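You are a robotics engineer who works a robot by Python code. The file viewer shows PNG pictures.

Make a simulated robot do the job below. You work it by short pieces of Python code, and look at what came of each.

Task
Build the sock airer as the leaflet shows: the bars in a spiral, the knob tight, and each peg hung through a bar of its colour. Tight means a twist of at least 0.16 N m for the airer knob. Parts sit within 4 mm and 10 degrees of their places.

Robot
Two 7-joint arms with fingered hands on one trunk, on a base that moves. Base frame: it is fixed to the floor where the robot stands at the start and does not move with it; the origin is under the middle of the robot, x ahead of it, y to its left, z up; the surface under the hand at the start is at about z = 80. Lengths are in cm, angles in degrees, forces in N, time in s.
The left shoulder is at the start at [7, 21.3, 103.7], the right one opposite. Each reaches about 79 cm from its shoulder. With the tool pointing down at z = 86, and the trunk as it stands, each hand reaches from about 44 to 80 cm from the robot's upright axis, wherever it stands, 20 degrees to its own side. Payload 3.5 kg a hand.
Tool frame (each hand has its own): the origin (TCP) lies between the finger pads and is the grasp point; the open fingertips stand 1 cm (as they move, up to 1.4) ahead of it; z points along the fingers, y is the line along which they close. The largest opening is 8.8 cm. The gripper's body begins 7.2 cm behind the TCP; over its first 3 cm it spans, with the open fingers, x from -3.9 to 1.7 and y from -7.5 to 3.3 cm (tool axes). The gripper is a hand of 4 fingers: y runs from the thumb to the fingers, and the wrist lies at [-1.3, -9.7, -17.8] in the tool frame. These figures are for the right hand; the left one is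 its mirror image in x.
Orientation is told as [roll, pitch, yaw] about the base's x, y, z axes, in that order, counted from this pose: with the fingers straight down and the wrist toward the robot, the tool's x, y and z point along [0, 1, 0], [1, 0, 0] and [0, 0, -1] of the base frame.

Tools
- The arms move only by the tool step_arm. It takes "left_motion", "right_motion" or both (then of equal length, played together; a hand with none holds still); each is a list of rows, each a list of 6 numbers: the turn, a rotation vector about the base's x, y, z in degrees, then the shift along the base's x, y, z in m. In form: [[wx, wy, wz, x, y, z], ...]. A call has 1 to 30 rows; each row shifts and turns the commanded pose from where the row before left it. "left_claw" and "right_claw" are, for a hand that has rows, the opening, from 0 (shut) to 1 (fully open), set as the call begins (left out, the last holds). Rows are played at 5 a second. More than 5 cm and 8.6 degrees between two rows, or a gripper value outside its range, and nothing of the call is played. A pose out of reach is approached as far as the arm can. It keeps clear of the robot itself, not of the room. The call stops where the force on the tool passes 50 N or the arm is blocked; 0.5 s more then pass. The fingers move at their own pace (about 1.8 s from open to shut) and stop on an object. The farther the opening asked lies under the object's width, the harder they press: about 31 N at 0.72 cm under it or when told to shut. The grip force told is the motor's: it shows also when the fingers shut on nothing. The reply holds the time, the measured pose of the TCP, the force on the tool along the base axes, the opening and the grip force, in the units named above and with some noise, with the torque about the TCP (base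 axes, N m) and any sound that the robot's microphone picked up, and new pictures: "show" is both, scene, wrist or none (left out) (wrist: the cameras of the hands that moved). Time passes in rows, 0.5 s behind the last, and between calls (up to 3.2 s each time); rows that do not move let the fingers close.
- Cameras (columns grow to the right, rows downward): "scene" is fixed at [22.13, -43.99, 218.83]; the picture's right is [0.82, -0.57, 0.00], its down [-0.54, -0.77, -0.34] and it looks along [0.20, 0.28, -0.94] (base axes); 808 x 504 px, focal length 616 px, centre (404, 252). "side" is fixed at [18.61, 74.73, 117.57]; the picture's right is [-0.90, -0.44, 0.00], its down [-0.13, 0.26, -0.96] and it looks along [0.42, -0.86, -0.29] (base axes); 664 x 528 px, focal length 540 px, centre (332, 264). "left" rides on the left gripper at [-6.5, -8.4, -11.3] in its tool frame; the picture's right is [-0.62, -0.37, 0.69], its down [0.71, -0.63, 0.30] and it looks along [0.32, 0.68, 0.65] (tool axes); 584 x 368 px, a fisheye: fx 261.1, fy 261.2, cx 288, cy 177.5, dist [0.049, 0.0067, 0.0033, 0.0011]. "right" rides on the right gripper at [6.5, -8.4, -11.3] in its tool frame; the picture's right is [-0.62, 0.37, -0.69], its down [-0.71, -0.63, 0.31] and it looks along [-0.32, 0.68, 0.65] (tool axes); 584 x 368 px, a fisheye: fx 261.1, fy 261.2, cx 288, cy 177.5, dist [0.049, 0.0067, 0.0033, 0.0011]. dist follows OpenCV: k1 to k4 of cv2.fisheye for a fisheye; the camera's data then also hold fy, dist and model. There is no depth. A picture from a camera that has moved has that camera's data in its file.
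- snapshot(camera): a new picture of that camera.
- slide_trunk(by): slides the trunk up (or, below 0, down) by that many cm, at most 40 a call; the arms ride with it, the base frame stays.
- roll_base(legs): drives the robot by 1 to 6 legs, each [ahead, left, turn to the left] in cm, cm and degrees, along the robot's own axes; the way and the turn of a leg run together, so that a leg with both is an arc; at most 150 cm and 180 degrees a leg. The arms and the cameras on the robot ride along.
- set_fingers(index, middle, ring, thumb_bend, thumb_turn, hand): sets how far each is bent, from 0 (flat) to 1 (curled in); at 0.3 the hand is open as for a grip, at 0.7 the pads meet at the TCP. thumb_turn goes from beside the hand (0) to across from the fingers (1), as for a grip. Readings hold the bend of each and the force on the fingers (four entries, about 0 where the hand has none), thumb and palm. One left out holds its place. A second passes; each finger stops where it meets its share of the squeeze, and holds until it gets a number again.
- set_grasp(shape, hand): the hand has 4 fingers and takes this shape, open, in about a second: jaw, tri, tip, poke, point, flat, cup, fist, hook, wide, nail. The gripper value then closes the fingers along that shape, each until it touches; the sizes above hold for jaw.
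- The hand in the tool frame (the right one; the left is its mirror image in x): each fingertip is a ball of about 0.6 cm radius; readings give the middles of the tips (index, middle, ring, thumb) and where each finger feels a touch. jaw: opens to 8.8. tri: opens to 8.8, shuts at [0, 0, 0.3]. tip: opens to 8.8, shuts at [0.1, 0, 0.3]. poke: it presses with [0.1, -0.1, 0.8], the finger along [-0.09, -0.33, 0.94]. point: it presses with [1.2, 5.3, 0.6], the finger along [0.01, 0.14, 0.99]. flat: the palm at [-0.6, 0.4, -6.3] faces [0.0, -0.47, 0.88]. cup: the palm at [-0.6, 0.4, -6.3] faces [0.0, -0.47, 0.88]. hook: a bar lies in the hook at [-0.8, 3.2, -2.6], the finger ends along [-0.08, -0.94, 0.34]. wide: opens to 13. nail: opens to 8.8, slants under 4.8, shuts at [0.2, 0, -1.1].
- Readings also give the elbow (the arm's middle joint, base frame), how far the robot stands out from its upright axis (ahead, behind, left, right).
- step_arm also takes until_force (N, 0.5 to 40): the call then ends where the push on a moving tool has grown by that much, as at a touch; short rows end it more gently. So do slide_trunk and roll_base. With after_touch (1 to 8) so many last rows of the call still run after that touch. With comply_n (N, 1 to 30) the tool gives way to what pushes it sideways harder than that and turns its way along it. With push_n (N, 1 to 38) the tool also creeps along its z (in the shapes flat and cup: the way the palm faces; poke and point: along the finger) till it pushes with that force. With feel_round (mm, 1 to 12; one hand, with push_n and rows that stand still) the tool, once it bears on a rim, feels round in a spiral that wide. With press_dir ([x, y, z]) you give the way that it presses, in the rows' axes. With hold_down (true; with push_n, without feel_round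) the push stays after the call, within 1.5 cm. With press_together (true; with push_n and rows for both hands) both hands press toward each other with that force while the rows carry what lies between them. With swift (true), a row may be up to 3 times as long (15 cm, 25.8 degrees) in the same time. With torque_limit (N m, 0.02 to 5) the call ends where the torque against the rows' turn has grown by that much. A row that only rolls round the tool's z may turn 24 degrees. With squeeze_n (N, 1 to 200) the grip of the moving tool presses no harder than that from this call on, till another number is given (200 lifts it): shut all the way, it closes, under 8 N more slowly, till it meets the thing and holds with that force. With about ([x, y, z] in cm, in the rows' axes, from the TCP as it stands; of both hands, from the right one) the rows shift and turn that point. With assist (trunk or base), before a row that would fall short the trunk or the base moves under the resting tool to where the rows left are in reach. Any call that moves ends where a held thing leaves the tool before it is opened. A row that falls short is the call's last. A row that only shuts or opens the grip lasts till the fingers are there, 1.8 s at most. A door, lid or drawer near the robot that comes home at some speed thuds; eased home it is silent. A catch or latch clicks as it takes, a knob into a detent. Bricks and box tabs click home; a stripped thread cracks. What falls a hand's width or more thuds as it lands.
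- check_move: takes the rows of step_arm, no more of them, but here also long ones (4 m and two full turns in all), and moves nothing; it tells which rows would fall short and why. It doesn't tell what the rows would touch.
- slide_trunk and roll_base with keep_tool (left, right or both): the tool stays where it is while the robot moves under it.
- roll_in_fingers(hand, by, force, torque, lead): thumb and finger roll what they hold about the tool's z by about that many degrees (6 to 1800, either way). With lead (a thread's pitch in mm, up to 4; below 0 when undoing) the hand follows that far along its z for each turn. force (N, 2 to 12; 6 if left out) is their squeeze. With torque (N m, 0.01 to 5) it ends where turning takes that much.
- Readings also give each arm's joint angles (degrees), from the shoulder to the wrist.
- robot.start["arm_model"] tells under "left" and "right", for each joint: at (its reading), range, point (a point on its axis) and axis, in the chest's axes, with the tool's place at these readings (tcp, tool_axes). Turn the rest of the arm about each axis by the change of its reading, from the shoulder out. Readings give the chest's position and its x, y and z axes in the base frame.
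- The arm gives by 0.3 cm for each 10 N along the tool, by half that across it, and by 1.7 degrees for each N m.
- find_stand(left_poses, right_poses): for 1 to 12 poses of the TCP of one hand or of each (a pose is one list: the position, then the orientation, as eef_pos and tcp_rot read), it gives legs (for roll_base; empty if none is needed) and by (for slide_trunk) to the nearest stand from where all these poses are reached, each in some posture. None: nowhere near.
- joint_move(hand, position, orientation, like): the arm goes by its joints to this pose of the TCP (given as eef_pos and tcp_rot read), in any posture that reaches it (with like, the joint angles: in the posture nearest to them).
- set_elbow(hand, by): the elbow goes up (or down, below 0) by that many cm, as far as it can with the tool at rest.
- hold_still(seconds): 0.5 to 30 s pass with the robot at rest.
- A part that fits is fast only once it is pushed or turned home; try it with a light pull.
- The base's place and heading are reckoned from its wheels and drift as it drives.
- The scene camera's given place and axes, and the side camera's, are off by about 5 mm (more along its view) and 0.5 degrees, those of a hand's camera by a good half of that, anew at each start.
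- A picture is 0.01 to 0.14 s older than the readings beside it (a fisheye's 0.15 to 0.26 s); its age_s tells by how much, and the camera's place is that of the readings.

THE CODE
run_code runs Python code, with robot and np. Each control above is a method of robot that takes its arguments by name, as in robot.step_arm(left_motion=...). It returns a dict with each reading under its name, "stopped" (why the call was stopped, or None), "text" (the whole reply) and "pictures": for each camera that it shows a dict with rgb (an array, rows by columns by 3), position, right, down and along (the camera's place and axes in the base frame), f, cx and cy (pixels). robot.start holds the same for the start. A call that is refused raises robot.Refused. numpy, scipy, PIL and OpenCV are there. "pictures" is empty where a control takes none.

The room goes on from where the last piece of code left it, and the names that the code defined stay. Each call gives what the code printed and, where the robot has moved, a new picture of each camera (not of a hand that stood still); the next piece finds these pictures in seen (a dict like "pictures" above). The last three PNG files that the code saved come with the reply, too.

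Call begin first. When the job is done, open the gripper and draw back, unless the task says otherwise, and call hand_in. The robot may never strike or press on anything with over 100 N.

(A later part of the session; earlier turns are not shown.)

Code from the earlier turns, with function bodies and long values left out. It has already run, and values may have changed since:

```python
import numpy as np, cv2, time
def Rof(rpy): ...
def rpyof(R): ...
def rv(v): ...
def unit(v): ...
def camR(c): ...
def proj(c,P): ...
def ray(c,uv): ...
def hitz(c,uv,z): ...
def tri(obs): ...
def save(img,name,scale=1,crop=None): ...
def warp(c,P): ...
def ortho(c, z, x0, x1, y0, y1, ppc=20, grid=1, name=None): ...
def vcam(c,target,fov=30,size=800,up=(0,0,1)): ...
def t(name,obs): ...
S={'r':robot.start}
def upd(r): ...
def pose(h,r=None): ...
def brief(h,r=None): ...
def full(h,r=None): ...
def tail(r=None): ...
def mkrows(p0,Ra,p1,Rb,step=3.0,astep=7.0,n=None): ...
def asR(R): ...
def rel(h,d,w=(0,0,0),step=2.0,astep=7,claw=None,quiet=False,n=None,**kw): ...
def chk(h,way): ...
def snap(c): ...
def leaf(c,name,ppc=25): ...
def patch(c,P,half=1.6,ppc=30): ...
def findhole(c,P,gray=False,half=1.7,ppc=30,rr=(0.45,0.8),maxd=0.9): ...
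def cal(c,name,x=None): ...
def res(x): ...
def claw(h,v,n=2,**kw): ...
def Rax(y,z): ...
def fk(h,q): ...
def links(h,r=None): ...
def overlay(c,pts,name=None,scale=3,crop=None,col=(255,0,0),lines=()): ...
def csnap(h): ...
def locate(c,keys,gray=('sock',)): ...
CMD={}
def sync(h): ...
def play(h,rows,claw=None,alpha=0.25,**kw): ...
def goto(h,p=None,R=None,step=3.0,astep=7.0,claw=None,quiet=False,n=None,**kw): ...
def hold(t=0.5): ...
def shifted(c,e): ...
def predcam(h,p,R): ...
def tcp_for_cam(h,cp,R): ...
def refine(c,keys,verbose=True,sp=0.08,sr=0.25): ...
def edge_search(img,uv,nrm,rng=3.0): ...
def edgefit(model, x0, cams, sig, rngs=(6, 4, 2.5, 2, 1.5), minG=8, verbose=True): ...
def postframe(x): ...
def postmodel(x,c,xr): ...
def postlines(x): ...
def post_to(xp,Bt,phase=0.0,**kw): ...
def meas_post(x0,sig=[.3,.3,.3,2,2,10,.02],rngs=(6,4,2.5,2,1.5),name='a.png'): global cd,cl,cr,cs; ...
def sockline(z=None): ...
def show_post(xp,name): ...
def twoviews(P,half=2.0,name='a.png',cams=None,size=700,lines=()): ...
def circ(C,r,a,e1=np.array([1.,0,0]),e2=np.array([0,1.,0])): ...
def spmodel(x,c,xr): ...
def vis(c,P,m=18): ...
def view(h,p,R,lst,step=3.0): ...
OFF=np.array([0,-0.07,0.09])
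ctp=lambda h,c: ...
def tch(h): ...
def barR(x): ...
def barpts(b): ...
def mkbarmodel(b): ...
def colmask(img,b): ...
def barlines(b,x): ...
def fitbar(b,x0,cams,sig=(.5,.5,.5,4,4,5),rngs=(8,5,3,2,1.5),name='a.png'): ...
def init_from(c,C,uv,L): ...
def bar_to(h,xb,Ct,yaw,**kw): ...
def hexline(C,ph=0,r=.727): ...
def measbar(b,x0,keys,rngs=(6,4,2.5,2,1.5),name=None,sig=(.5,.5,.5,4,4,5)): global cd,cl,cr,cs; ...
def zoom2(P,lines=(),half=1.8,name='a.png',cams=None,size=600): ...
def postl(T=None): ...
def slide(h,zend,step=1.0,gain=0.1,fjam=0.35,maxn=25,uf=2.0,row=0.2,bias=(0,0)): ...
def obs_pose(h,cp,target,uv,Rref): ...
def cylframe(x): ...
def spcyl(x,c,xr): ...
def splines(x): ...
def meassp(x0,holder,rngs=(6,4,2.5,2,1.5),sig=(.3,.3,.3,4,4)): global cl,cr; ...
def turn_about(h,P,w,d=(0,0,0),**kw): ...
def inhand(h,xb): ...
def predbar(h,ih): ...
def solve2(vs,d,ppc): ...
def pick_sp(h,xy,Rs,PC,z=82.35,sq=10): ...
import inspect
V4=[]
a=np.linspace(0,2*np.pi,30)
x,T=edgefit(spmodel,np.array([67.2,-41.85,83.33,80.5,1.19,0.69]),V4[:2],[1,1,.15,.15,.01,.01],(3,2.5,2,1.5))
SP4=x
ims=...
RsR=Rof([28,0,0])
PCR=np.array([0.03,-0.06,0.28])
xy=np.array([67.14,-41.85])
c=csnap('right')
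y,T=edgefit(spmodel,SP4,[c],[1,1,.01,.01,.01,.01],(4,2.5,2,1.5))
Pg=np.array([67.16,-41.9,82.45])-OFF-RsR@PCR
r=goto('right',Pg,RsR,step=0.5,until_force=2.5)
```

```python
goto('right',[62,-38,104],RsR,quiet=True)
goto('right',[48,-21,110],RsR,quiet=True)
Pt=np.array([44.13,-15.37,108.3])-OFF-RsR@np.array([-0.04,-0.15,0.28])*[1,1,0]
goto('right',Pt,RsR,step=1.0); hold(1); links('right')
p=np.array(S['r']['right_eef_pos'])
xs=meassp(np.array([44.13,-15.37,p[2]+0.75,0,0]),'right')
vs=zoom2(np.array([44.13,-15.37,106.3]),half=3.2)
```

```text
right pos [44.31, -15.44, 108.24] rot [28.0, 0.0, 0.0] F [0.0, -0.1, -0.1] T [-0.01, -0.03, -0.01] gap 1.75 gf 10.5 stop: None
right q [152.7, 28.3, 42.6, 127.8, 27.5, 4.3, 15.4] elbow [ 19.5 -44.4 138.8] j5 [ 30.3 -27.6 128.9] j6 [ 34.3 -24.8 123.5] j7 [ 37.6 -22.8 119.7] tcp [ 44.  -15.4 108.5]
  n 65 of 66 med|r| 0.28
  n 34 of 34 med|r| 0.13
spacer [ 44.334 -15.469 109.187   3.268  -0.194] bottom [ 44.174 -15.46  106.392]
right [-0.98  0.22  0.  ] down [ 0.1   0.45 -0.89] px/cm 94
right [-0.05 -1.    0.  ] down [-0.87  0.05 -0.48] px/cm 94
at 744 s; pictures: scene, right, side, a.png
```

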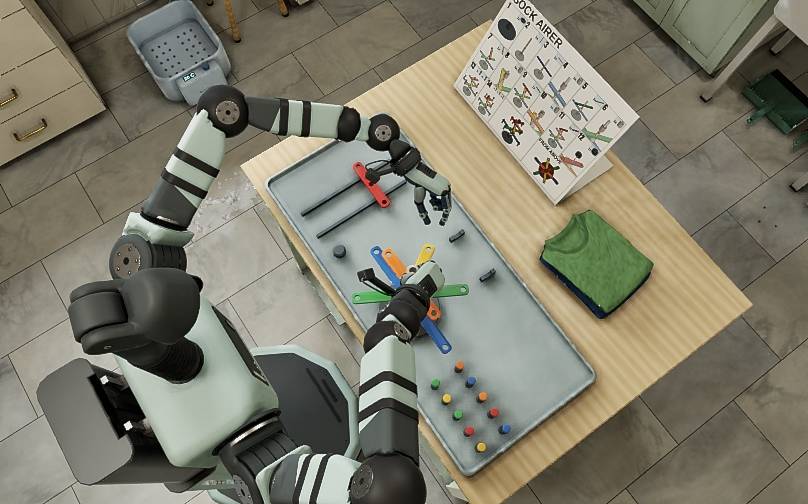

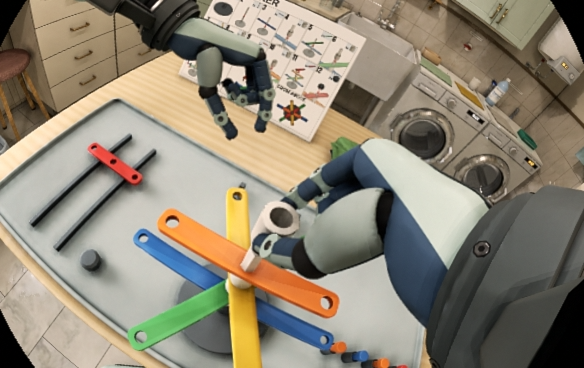

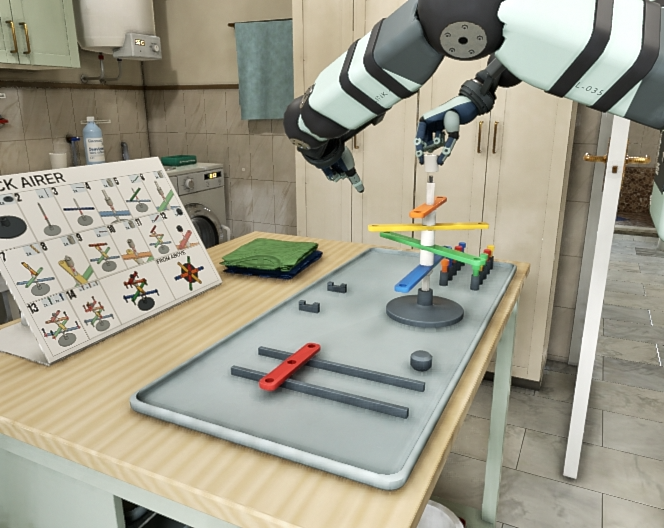

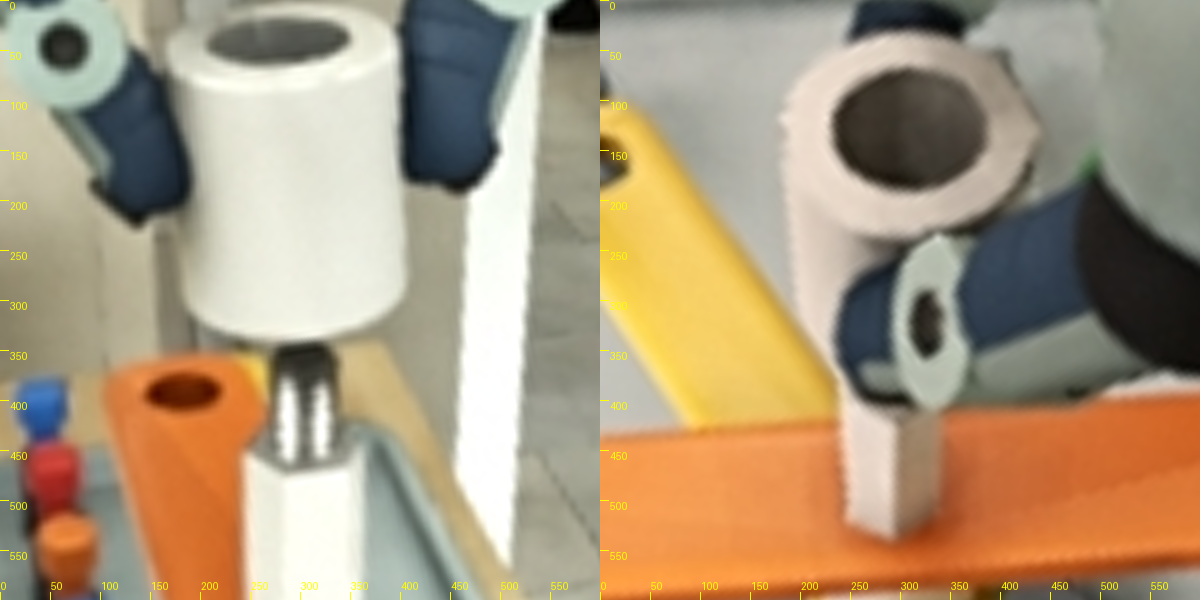

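```python
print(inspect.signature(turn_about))
p,R=CMD['right']; B=np.array([44.174,-15.46,106.39]); dR=rv([0,-3,0])
goto('right',B+dR@(p-B)+[-0.05,0.1,-0.5],dR@R,step=0.3,quiet=True,alpha=0)
rel('right',[0,0,-1.0],n=4,until_force=2.0,alpha=0); hold(1)
p=np.array(S['r']['right_eef_pos']); print(p,S['r']['right_mean force'])
xs=meassp(np.array([44.13,-15.37,p[2]+0.95,0,0]),'right')
vs=zoom2(np.array([44.13,-15.37,105.3]),half=3.2)
```

```text
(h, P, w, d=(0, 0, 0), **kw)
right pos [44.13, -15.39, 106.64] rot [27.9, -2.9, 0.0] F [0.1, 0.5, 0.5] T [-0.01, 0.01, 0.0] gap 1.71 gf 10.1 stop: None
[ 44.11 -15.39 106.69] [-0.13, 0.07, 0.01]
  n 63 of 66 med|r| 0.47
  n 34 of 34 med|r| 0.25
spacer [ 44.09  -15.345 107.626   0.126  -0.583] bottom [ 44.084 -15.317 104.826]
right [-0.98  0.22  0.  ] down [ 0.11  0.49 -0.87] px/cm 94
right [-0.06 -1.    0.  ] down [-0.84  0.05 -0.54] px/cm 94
at 747 s; pictures: scene, right, side, a.png
```

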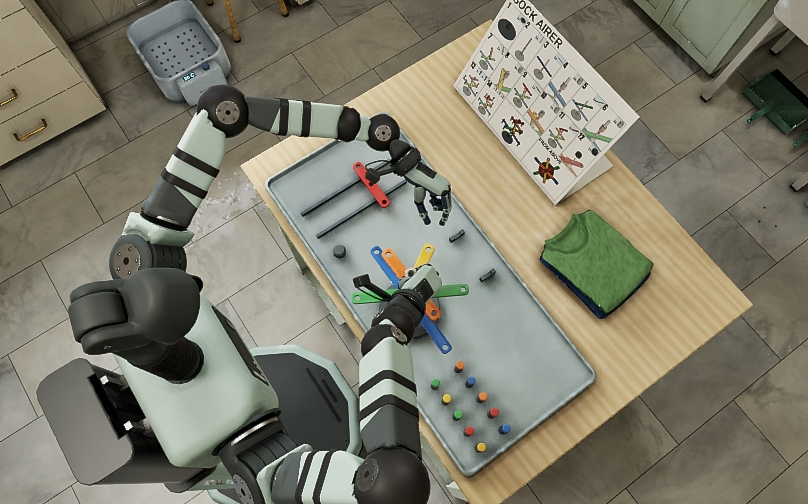

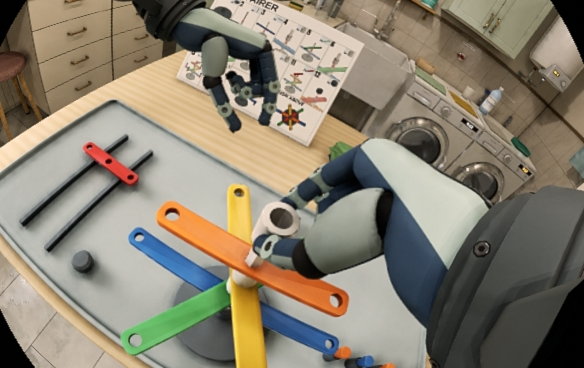

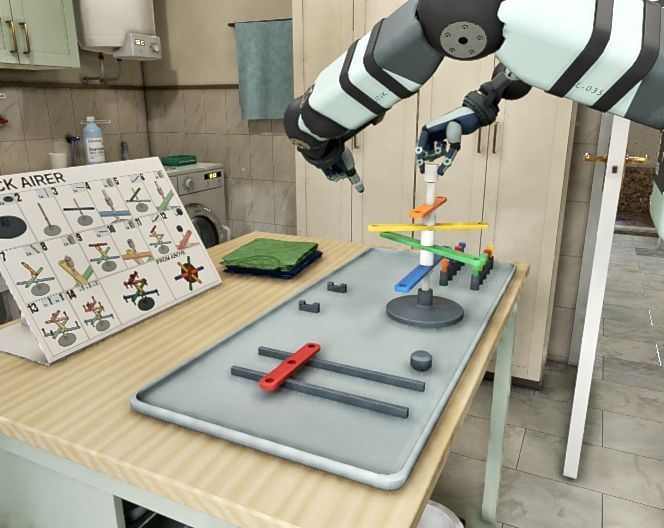

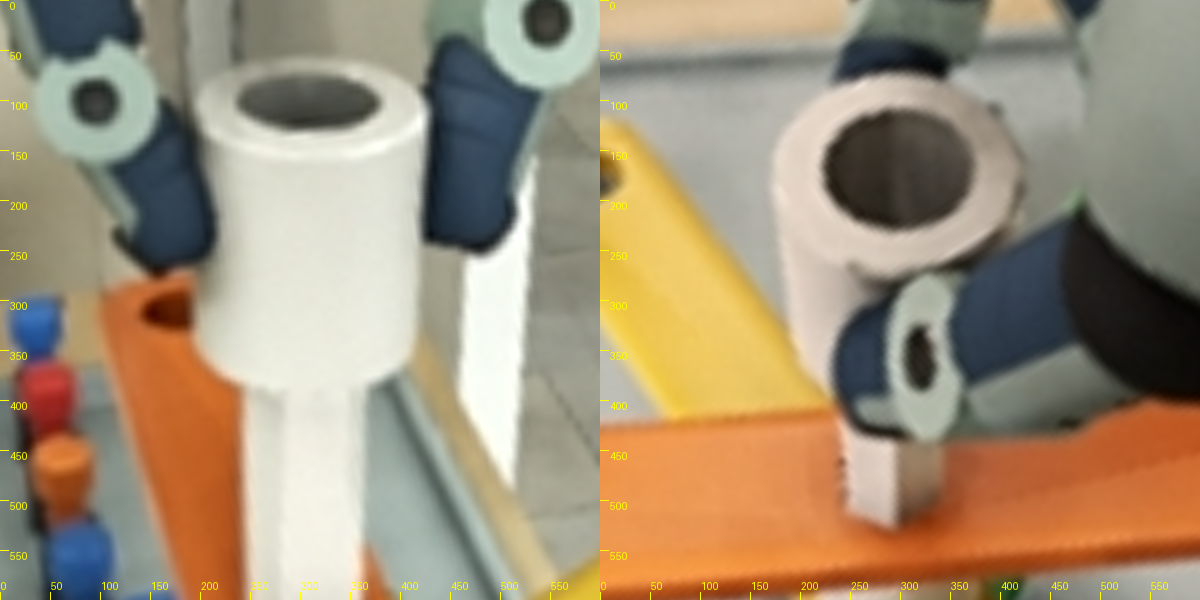

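```python
ok=slide('right',103.1,step=0.9,fjam=0.7,uf=2.0,gain=0.07); print(ok)
if ok:
    r=rel('right',[0,0,-0.9],n=6,until_force=3,alpha=0)
hold(1); p=np.array(S['r']['right_eef_pos']); print(p,S['r']['right_mean force'])
xs=meassp(np.array([44.13,-15.37,p[2]+0.95,0,0]),'right')
vs=zoom2(np.array([44.13,-15.37,102.8]),half=3.4)
```

```text
0 [ 44.14 -15.31 105.82] [44.01, -15.4, 105.82] [ 0.52  0.13 -0.14]  
1 [ 44.18 -15.31 104.92] [44.0, -15.3, 104.92] [-0.08 -0.02 -0.06]  
2 [ 44.18 -15.31 104.02] [44.12, -15.46, 104.1] [0.3  0.26 0.27]  
3 [ 44.2  -15.29 103.12] [44.3, -15.14, 103.0] [0.13 0.03 0.1 ]  
True
right pos [44.16, -15.3, 102.75] rot [28.0, -2.9, 0.1] F [0.1, 0.3, 0.9] T [0.04, 0.04, 0.02] gap 1.78 gf 9.9 stop: stopped in row 6 (right hand): the force on the tool changed by as much as was asked; the commanded pose now lies on the row's line, as far along as the tool got
[ 44.12 -15.3  102.75] [0.07, 0.35, 1.21]
  n 66 of 66 med|r| 0.22
  n 33 of 34 med|r| 0.41
spacer [ 44.09  -15.259 103.683   0.207   1.949] bottom [ 44.08  -15.354 100.885]
right [-0.98  0.22  0.  ] down [ 0.13  0.57 -0.81] px/cm 88
right [-0.06 -1.    0.  ] down [-0.81  0.05 -0.58] px/cm 88
at 759 s; pictures: scene, right, side, a.png
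```

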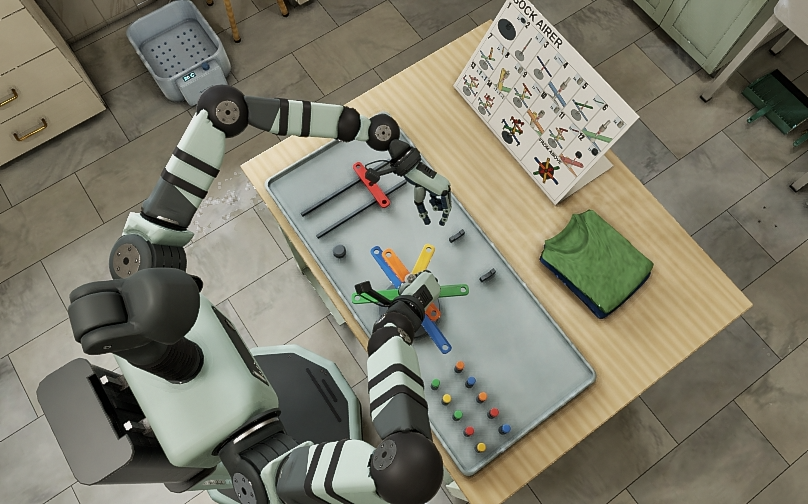

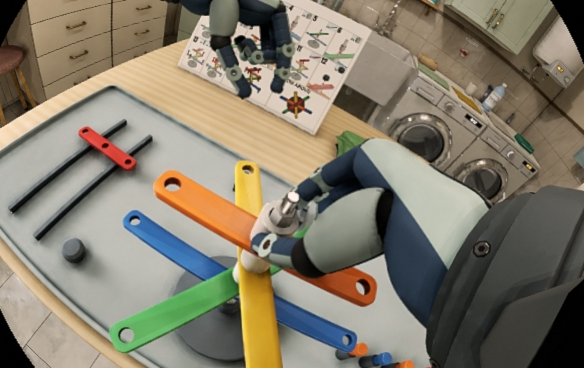

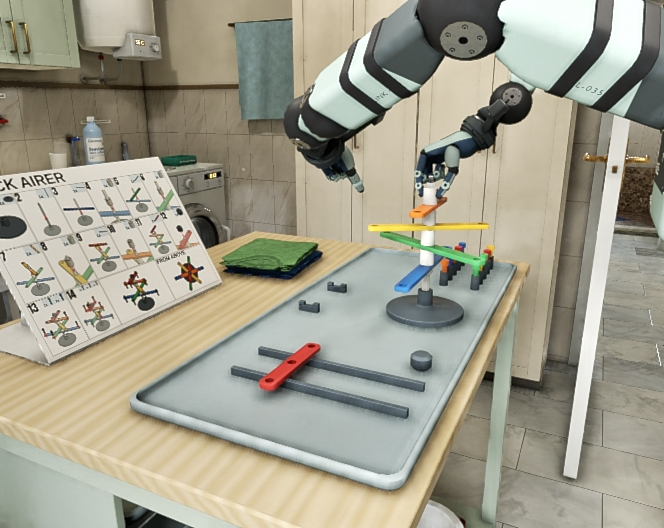

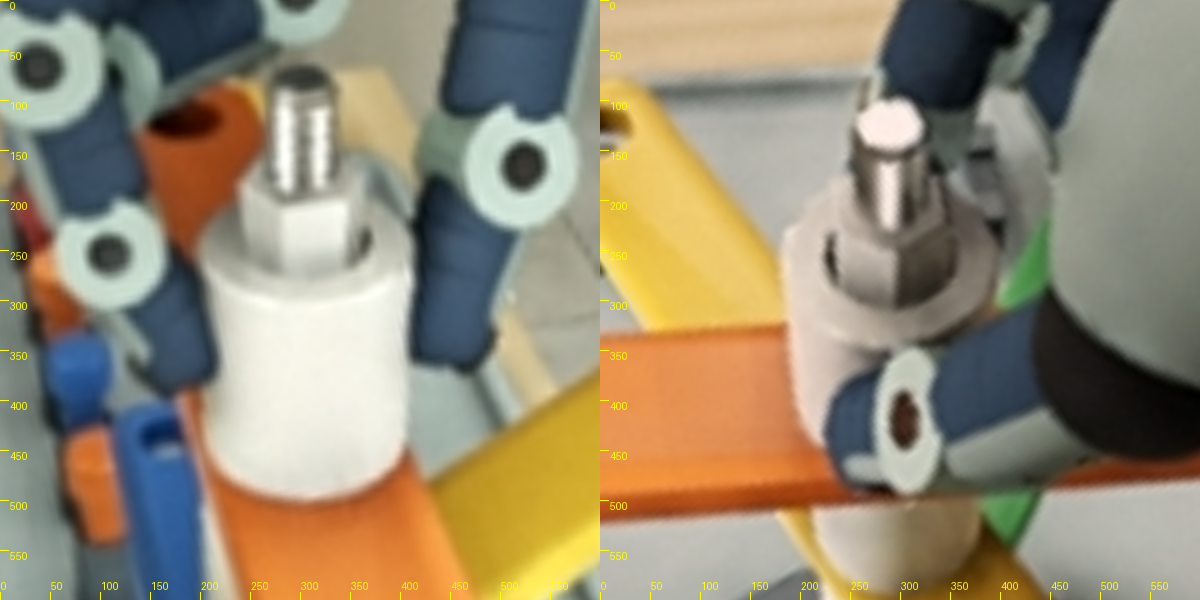

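```python
claw('right',0.45,n=4); hold(.5)
rel('right',[0,-1.0,5.5],step=1.0,quiet=True)
rel('right',[0,-5,3],step=2.0); hold(1)
xs=meassp(np.array([44.13,-15.37,103.55,0,0]),None)
vs=zoom2(np.array([44.13,-15.37,102.8]),half=3.4)
def chk2(h,way):
    import io,contextlib
    with contextlib.redirect_stdout(io.StringIO()):
        r=chk(h,way)
    return r['text'].split('\n')[0]
print(chk2('right',[(np.array([44,-10,114.]),Rof([0,0,0])),(np.array([54,12,100.]),Rof([0,0,0])),(np.array([54.13,12.6,82.3]),Rof([0,0,0]))]))
print(chk2('left',[(np.array([54,15,100.]),Rof([0,0,0])),(np.array([54.13,18,82.3]),Rof([0,0,0])),(np.array([54,15,110.]),Rof([0,0,-40])),(np.array([47,-10,110.]),Rof([0,0,-120])),(np.array([46.5,-16.8,104.]),Rof([0,0,-120]))]))
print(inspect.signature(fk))
```

```text
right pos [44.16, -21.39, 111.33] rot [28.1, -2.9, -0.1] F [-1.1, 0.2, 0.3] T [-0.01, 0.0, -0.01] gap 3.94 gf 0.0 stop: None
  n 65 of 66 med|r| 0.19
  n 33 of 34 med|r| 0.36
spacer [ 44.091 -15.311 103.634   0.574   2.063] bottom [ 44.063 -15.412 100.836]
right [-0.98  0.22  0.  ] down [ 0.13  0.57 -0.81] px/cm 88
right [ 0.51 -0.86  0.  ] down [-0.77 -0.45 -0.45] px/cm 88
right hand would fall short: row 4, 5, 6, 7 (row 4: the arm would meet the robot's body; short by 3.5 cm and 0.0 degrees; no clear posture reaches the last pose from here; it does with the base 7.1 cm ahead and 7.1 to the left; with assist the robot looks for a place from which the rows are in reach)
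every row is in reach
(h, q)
at 766 s; pictures: scene, right, side, a.png
```

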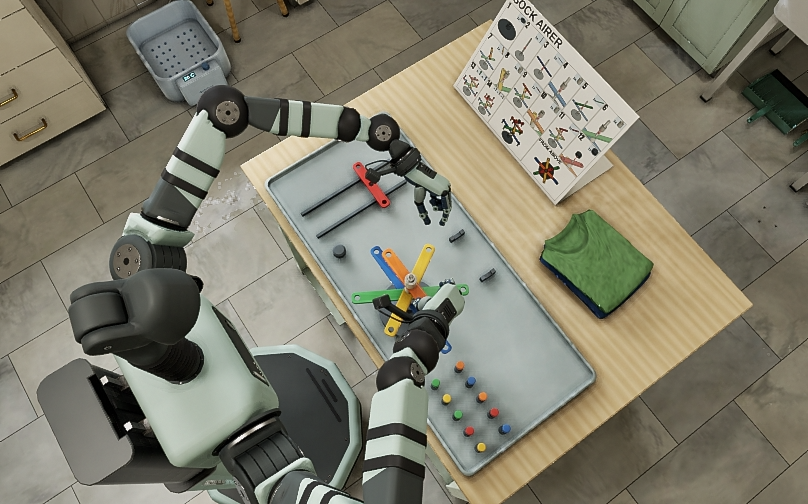

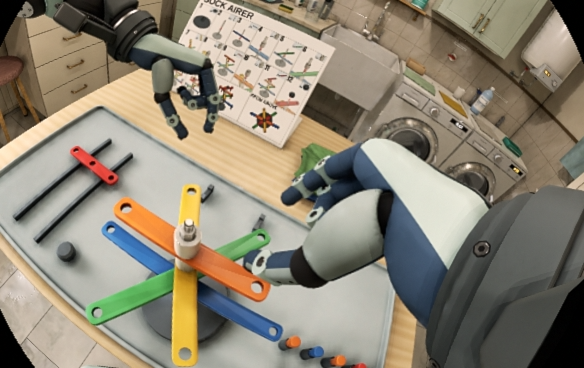

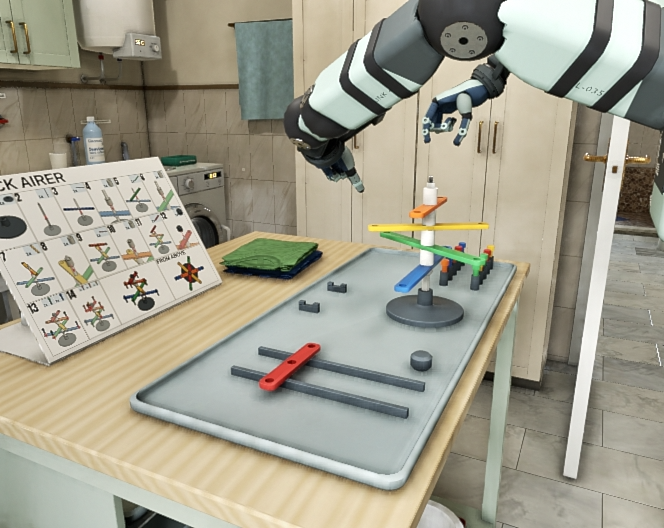

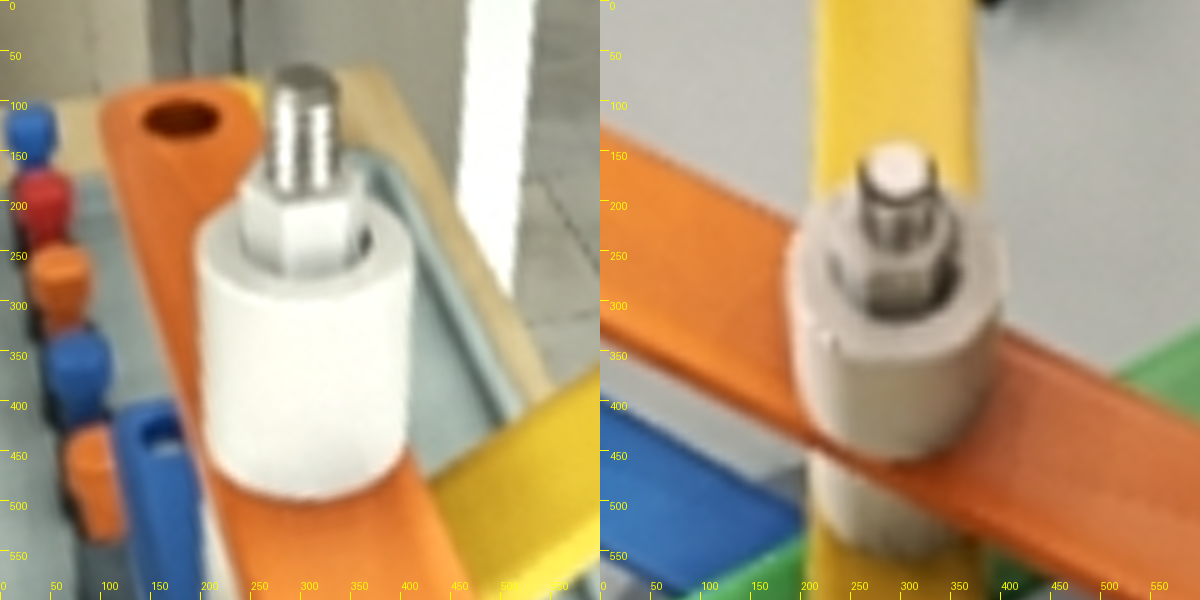

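```python
goto('right',[46,-30,113],Rof([20,0,20]),quiet=True)
goto('left',[56,2,108],Rof([-20,0,-20]),quiet=True)
r=robot.set_grasp(shape='tri',hand='left'); upd(r)
goto('left',[54,10,100],Rof([0,0,0]),claw=0.45,quiet=True)
VK=[]
view('left',[46,13,93],Rof([0,0,0]),VK)
view('left',[43,10,91],Rof([0,0,-40]),VK)
view('left',[54.13,17.2,87],Rof([0,0,0]),VK)
VK=[refine(c,['r0','r1','r2','B0','G2','Y0']) for c in VK]
ims=[vcam(c,np.array([38.5,5.6,81.8]),20,450)['rgb'] for c in VK]
save(np.hstack(ims),'a.png')
```

```text
refine ['r0', 'r1'] [ 0.024 -0.013 -0.005  0.015  0.144 -0.154] maxres 0.7
refine ['r0', 'B0'] [ 0.002 -0.019 -0.032  0.008  0.054 -0.294] maxres 0.2
refine ['r1', 'r2'] [-0.025 -0.05  -0.039  0.04  -0.035 -0.277] maxres 1.1
at 780 s; pictures: scene, right, left, side, a.png
```

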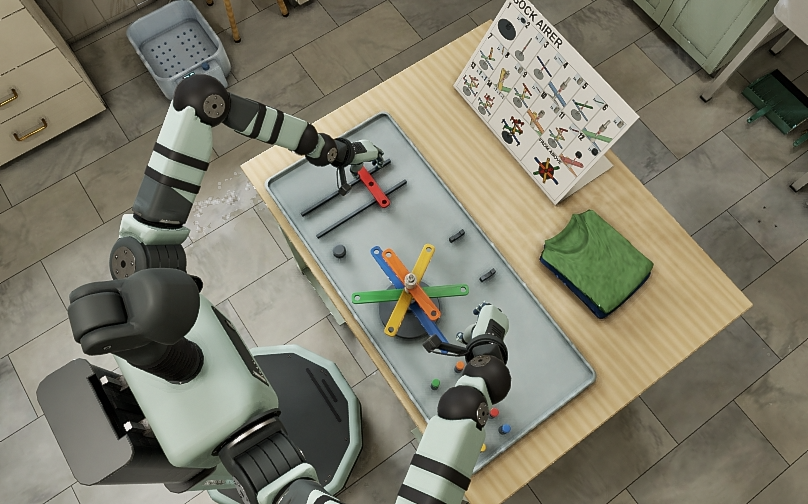

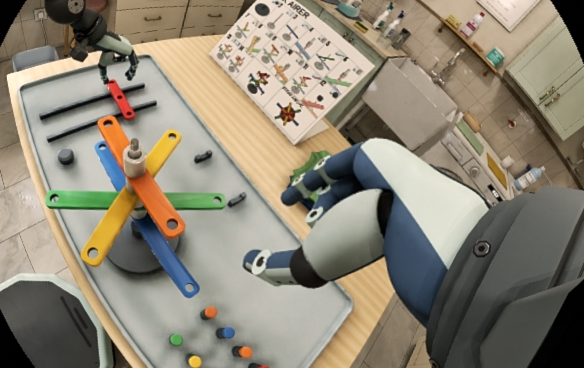

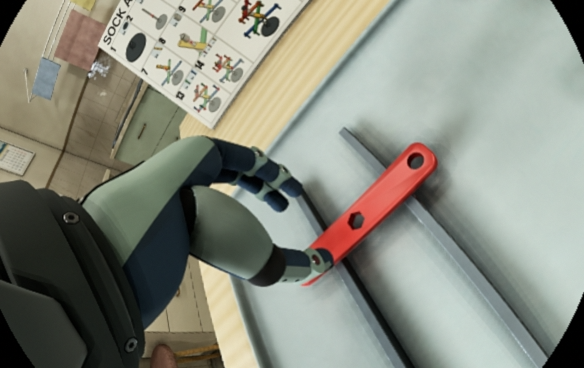

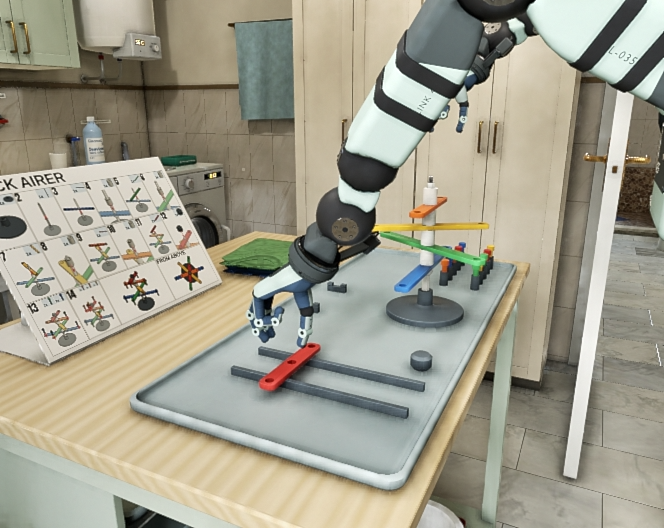

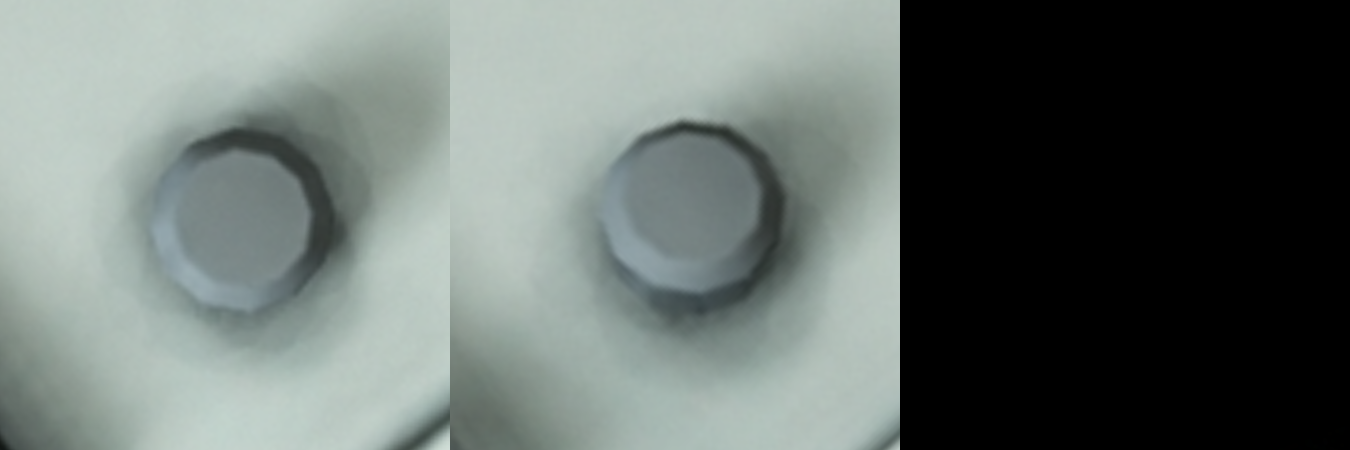

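```python
c=VK[2]
o=ortho(c,81.68,49,60,8,23,ppc=50,name='a.png')
print(S['r']['left_fingertips'],S['r']['left_eef_pos'],S['r']['left_tcp_rot'])
xr=fitbar('r',np.array([54.13,15.37,82.47,90.3,0,0]),[c],sig=(.5,.5,.05,2,.2,.2),rngs=(3,2,1.5),name=None)
```

```text
[[-0.69, 2.63, 0.43], [0.86, 2.62, 0.32], [2.15, -0.54, -4.74], [0.02, -2.6, 0.33]] [54.19, 17.13, 87.0] [-0.1, -0.1, 0.1]
  n 68 of 68 med|r| 0.26
bar [54.191 15.376 82.481 90.05   0.036 -0.018]
at 780 s; pictures: a.png
```

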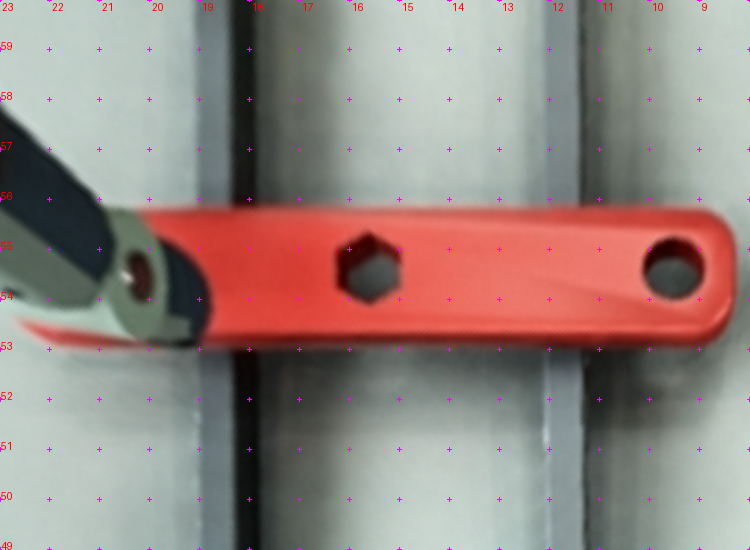

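```python
R0=Rof([0,0,0])
goto('left',[54.15,17.0,84],R0,step=1,quiet=True)
r=goto('left',[54.15,17.0,82.36],R0,step=0.4,until_force=2.5)
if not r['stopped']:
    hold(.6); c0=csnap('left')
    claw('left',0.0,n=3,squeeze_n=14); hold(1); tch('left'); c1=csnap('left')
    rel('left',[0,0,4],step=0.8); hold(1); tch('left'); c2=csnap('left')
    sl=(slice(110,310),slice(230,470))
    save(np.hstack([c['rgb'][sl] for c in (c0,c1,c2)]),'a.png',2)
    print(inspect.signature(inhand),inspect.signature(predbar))
```

```text
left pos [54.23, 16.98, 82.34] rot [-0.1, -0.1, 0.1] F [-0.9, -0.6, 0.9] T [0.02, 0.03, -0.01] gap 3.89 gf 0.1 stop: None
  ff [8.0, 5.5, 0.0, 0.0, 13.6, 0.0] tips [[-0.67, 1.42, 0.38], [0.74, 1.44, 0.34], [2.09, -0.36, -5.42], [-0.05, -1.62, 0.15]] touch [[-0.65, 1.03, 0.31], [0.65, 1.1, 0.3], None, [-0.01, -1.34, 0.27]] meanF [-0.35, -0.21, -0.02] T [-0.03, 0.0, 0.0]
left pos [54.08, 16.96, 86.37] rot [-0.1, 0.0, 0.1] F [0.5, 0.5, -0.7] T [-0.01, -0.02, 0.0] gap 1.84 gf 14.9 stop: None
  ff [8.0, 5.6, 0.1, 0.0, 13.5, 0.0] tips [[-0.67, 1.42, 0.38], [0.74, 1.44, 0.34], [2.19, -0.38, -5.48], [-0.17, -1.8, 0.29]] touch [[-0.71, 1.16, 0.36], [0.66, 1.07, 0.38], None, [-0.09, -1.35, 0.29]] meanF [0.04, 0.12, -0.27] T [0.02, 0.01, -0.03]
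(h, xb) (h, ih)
at 788 s; pictures: scene, left, side, a.png
```

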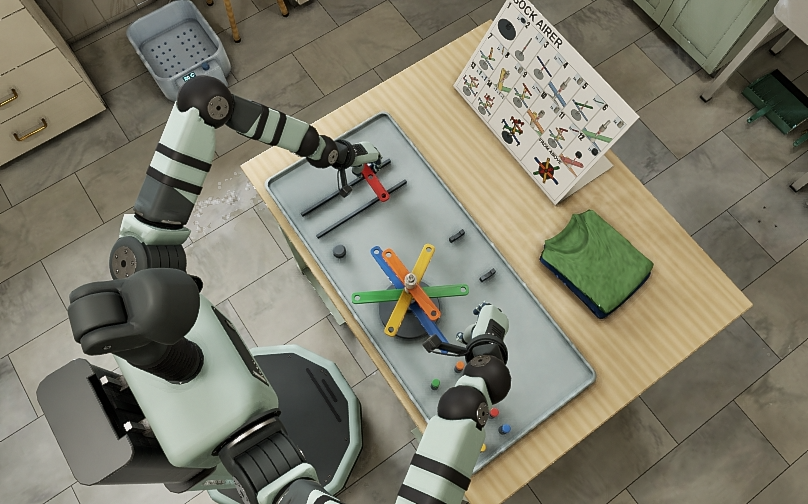

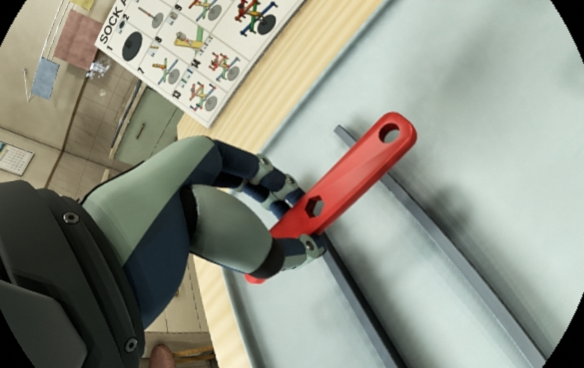

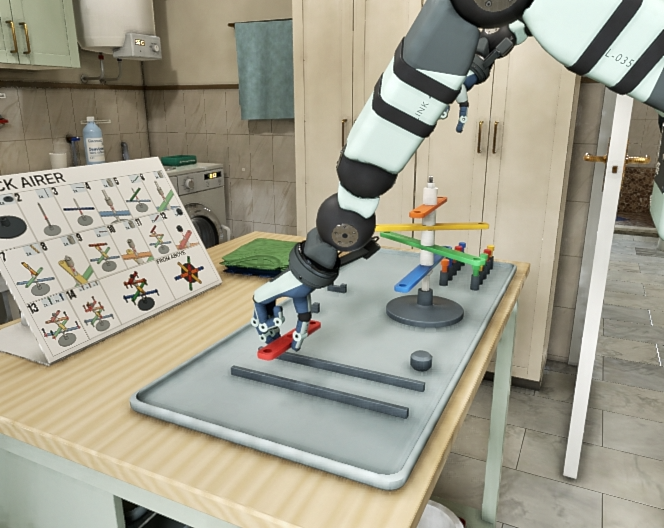

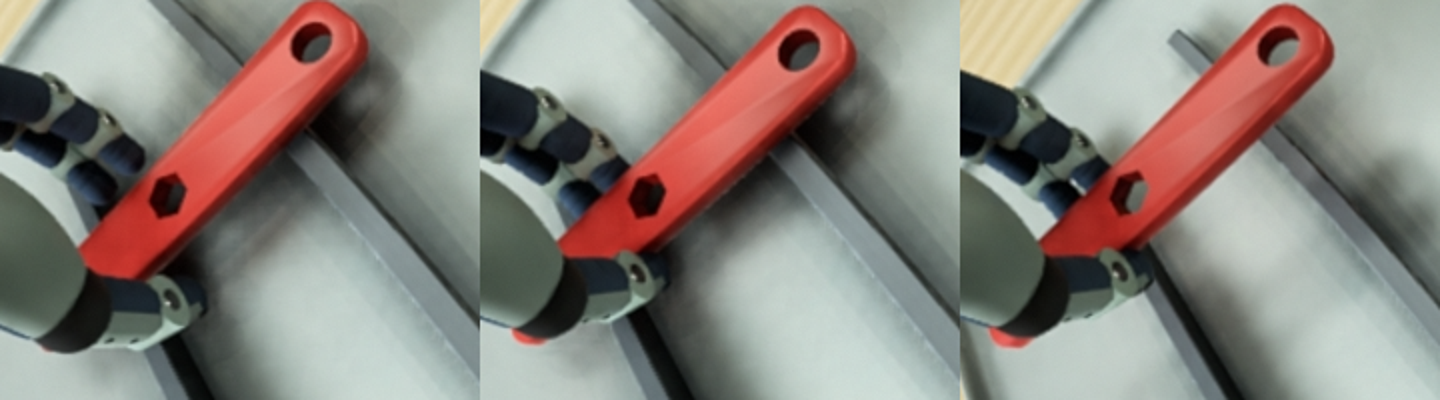

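```python
c=csnap('left'); c=refine(c,['B0','G2','Y0'])
xr=fitbar('r',np.array([54.05,15.37,86.5,90.,0,0]),[c,csnap('side'),csnap('scene')],rngs=(5,3,2,1.5),name=None)
IH=inhand('left',xr)
OBSR3=(np.array([39.5,-28.5,104.8]),Rof([12,-8,12]))
print(chk2('right',[OBSR3]))
goto('right',[42,-31,110],OBSR3[1],claw=0.2,quiet=True)
goto('right',*OBSR3,step=1.5)
goto('left',[54,14,110],Rof([0,0,-20]),quiet=True)
goto('left',[51,-3,112],Rof([0,0,-90]),quiet=True); links('left')
hold(.5); xb=predbar('left',IH); print(xb)
bar_to('left',xb,[44.13,-15.37,109.0],-30,step=1.5); hold(1); links('left'); links('right')
xb=predbar('left',IH); print(xb)
LM=['B0','B2','G0','G2','Y0','Y2','O0','O2']
xb=measbar('r',xb,LM,name='b.png')
vs=zoom2(np.array([44.13,-15.37,107]),half=4)
```

```text
no landmarks
  n 65 of 65 med|r| 0.21
  n 78 of 79 med|r| 0.32
  n 64 of 65 med|r| 0.15
bar [54.133 15.362 86.535 88.699 -2.028 -0.024]
every row is in reach
right pos [39.39, -28.57, 104.88] rot [12.4, -8.0, 11.9] F [-1.8, 0.1, -0.6] T [-0.05, 0.0, 0.01] gap 1.87 gf 0.0 stop: None
left q [139.6, 18.3, 29.3, 79.0, -9.5, -60.7, -70.7] elbow [ 25.5  18.3 135.9] j5 [ 46.1  10.6 131.5] j6 [ 52.    6.8 130. ] j7 [ 52.    3.5 125.6] tcp [ 50.8  -2.9 112.2]
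[ 49.39   -2.981 112.166  -1.368  -2.123  -0.053]
left pos [45.57, -16.41, 108.81] rot [-2.0, -0.3, -118.5] F [0.3, 0.3, -0.1] T [0.01, -0.02, 0.0] gap 1.64 gf 13.7 stop: None
left q [129.4, 2.1, 40.1, 70.2, -16.9, -69.3, -74.6] elbow [ 29.5   9.3 132.9] j5 [ 47.4  -3.1 127.9] j6 [ 51.6  -8.8 126.7] j7 [ 49.9 -11.7 122.3] tcp [ 45.4 -16.4 109. ]
right q [151.6, 64.3, 48.9, 143.3, 50.9, 9.0, -21.6] elbow [ 13.9 -58.1 127.8] j5 [ 24.6 -38.6 126.2] j6 [ 28.5 -36.  120.6] j7 [ 32.1 -34.3 116.8] tcp [ 39.2 -28.7 105.1]
[ 44.137 -15.433 109.01  -29.961  -0.02   -0.088]
  n 64 of 65 med|r| 0.26
  n 53 of 60 med|r| 0.27
  n 72 of 72 med|r| 0.41
  n 85 of 85 med|r| 0.38
bar [ 44.302 -15.606 109.133 -30.061   0.299  -0.066]
right [-1.    0.02  0.  ] down [ 0.02  0.82 -0.57] px/cm 75
right [ 0.58 -0.81  0.  ] down [-0.35 -0.25 -0.9 ] px/cm 75
at 800 s; pictures: scene, right, left, side, b.png, a.png
```

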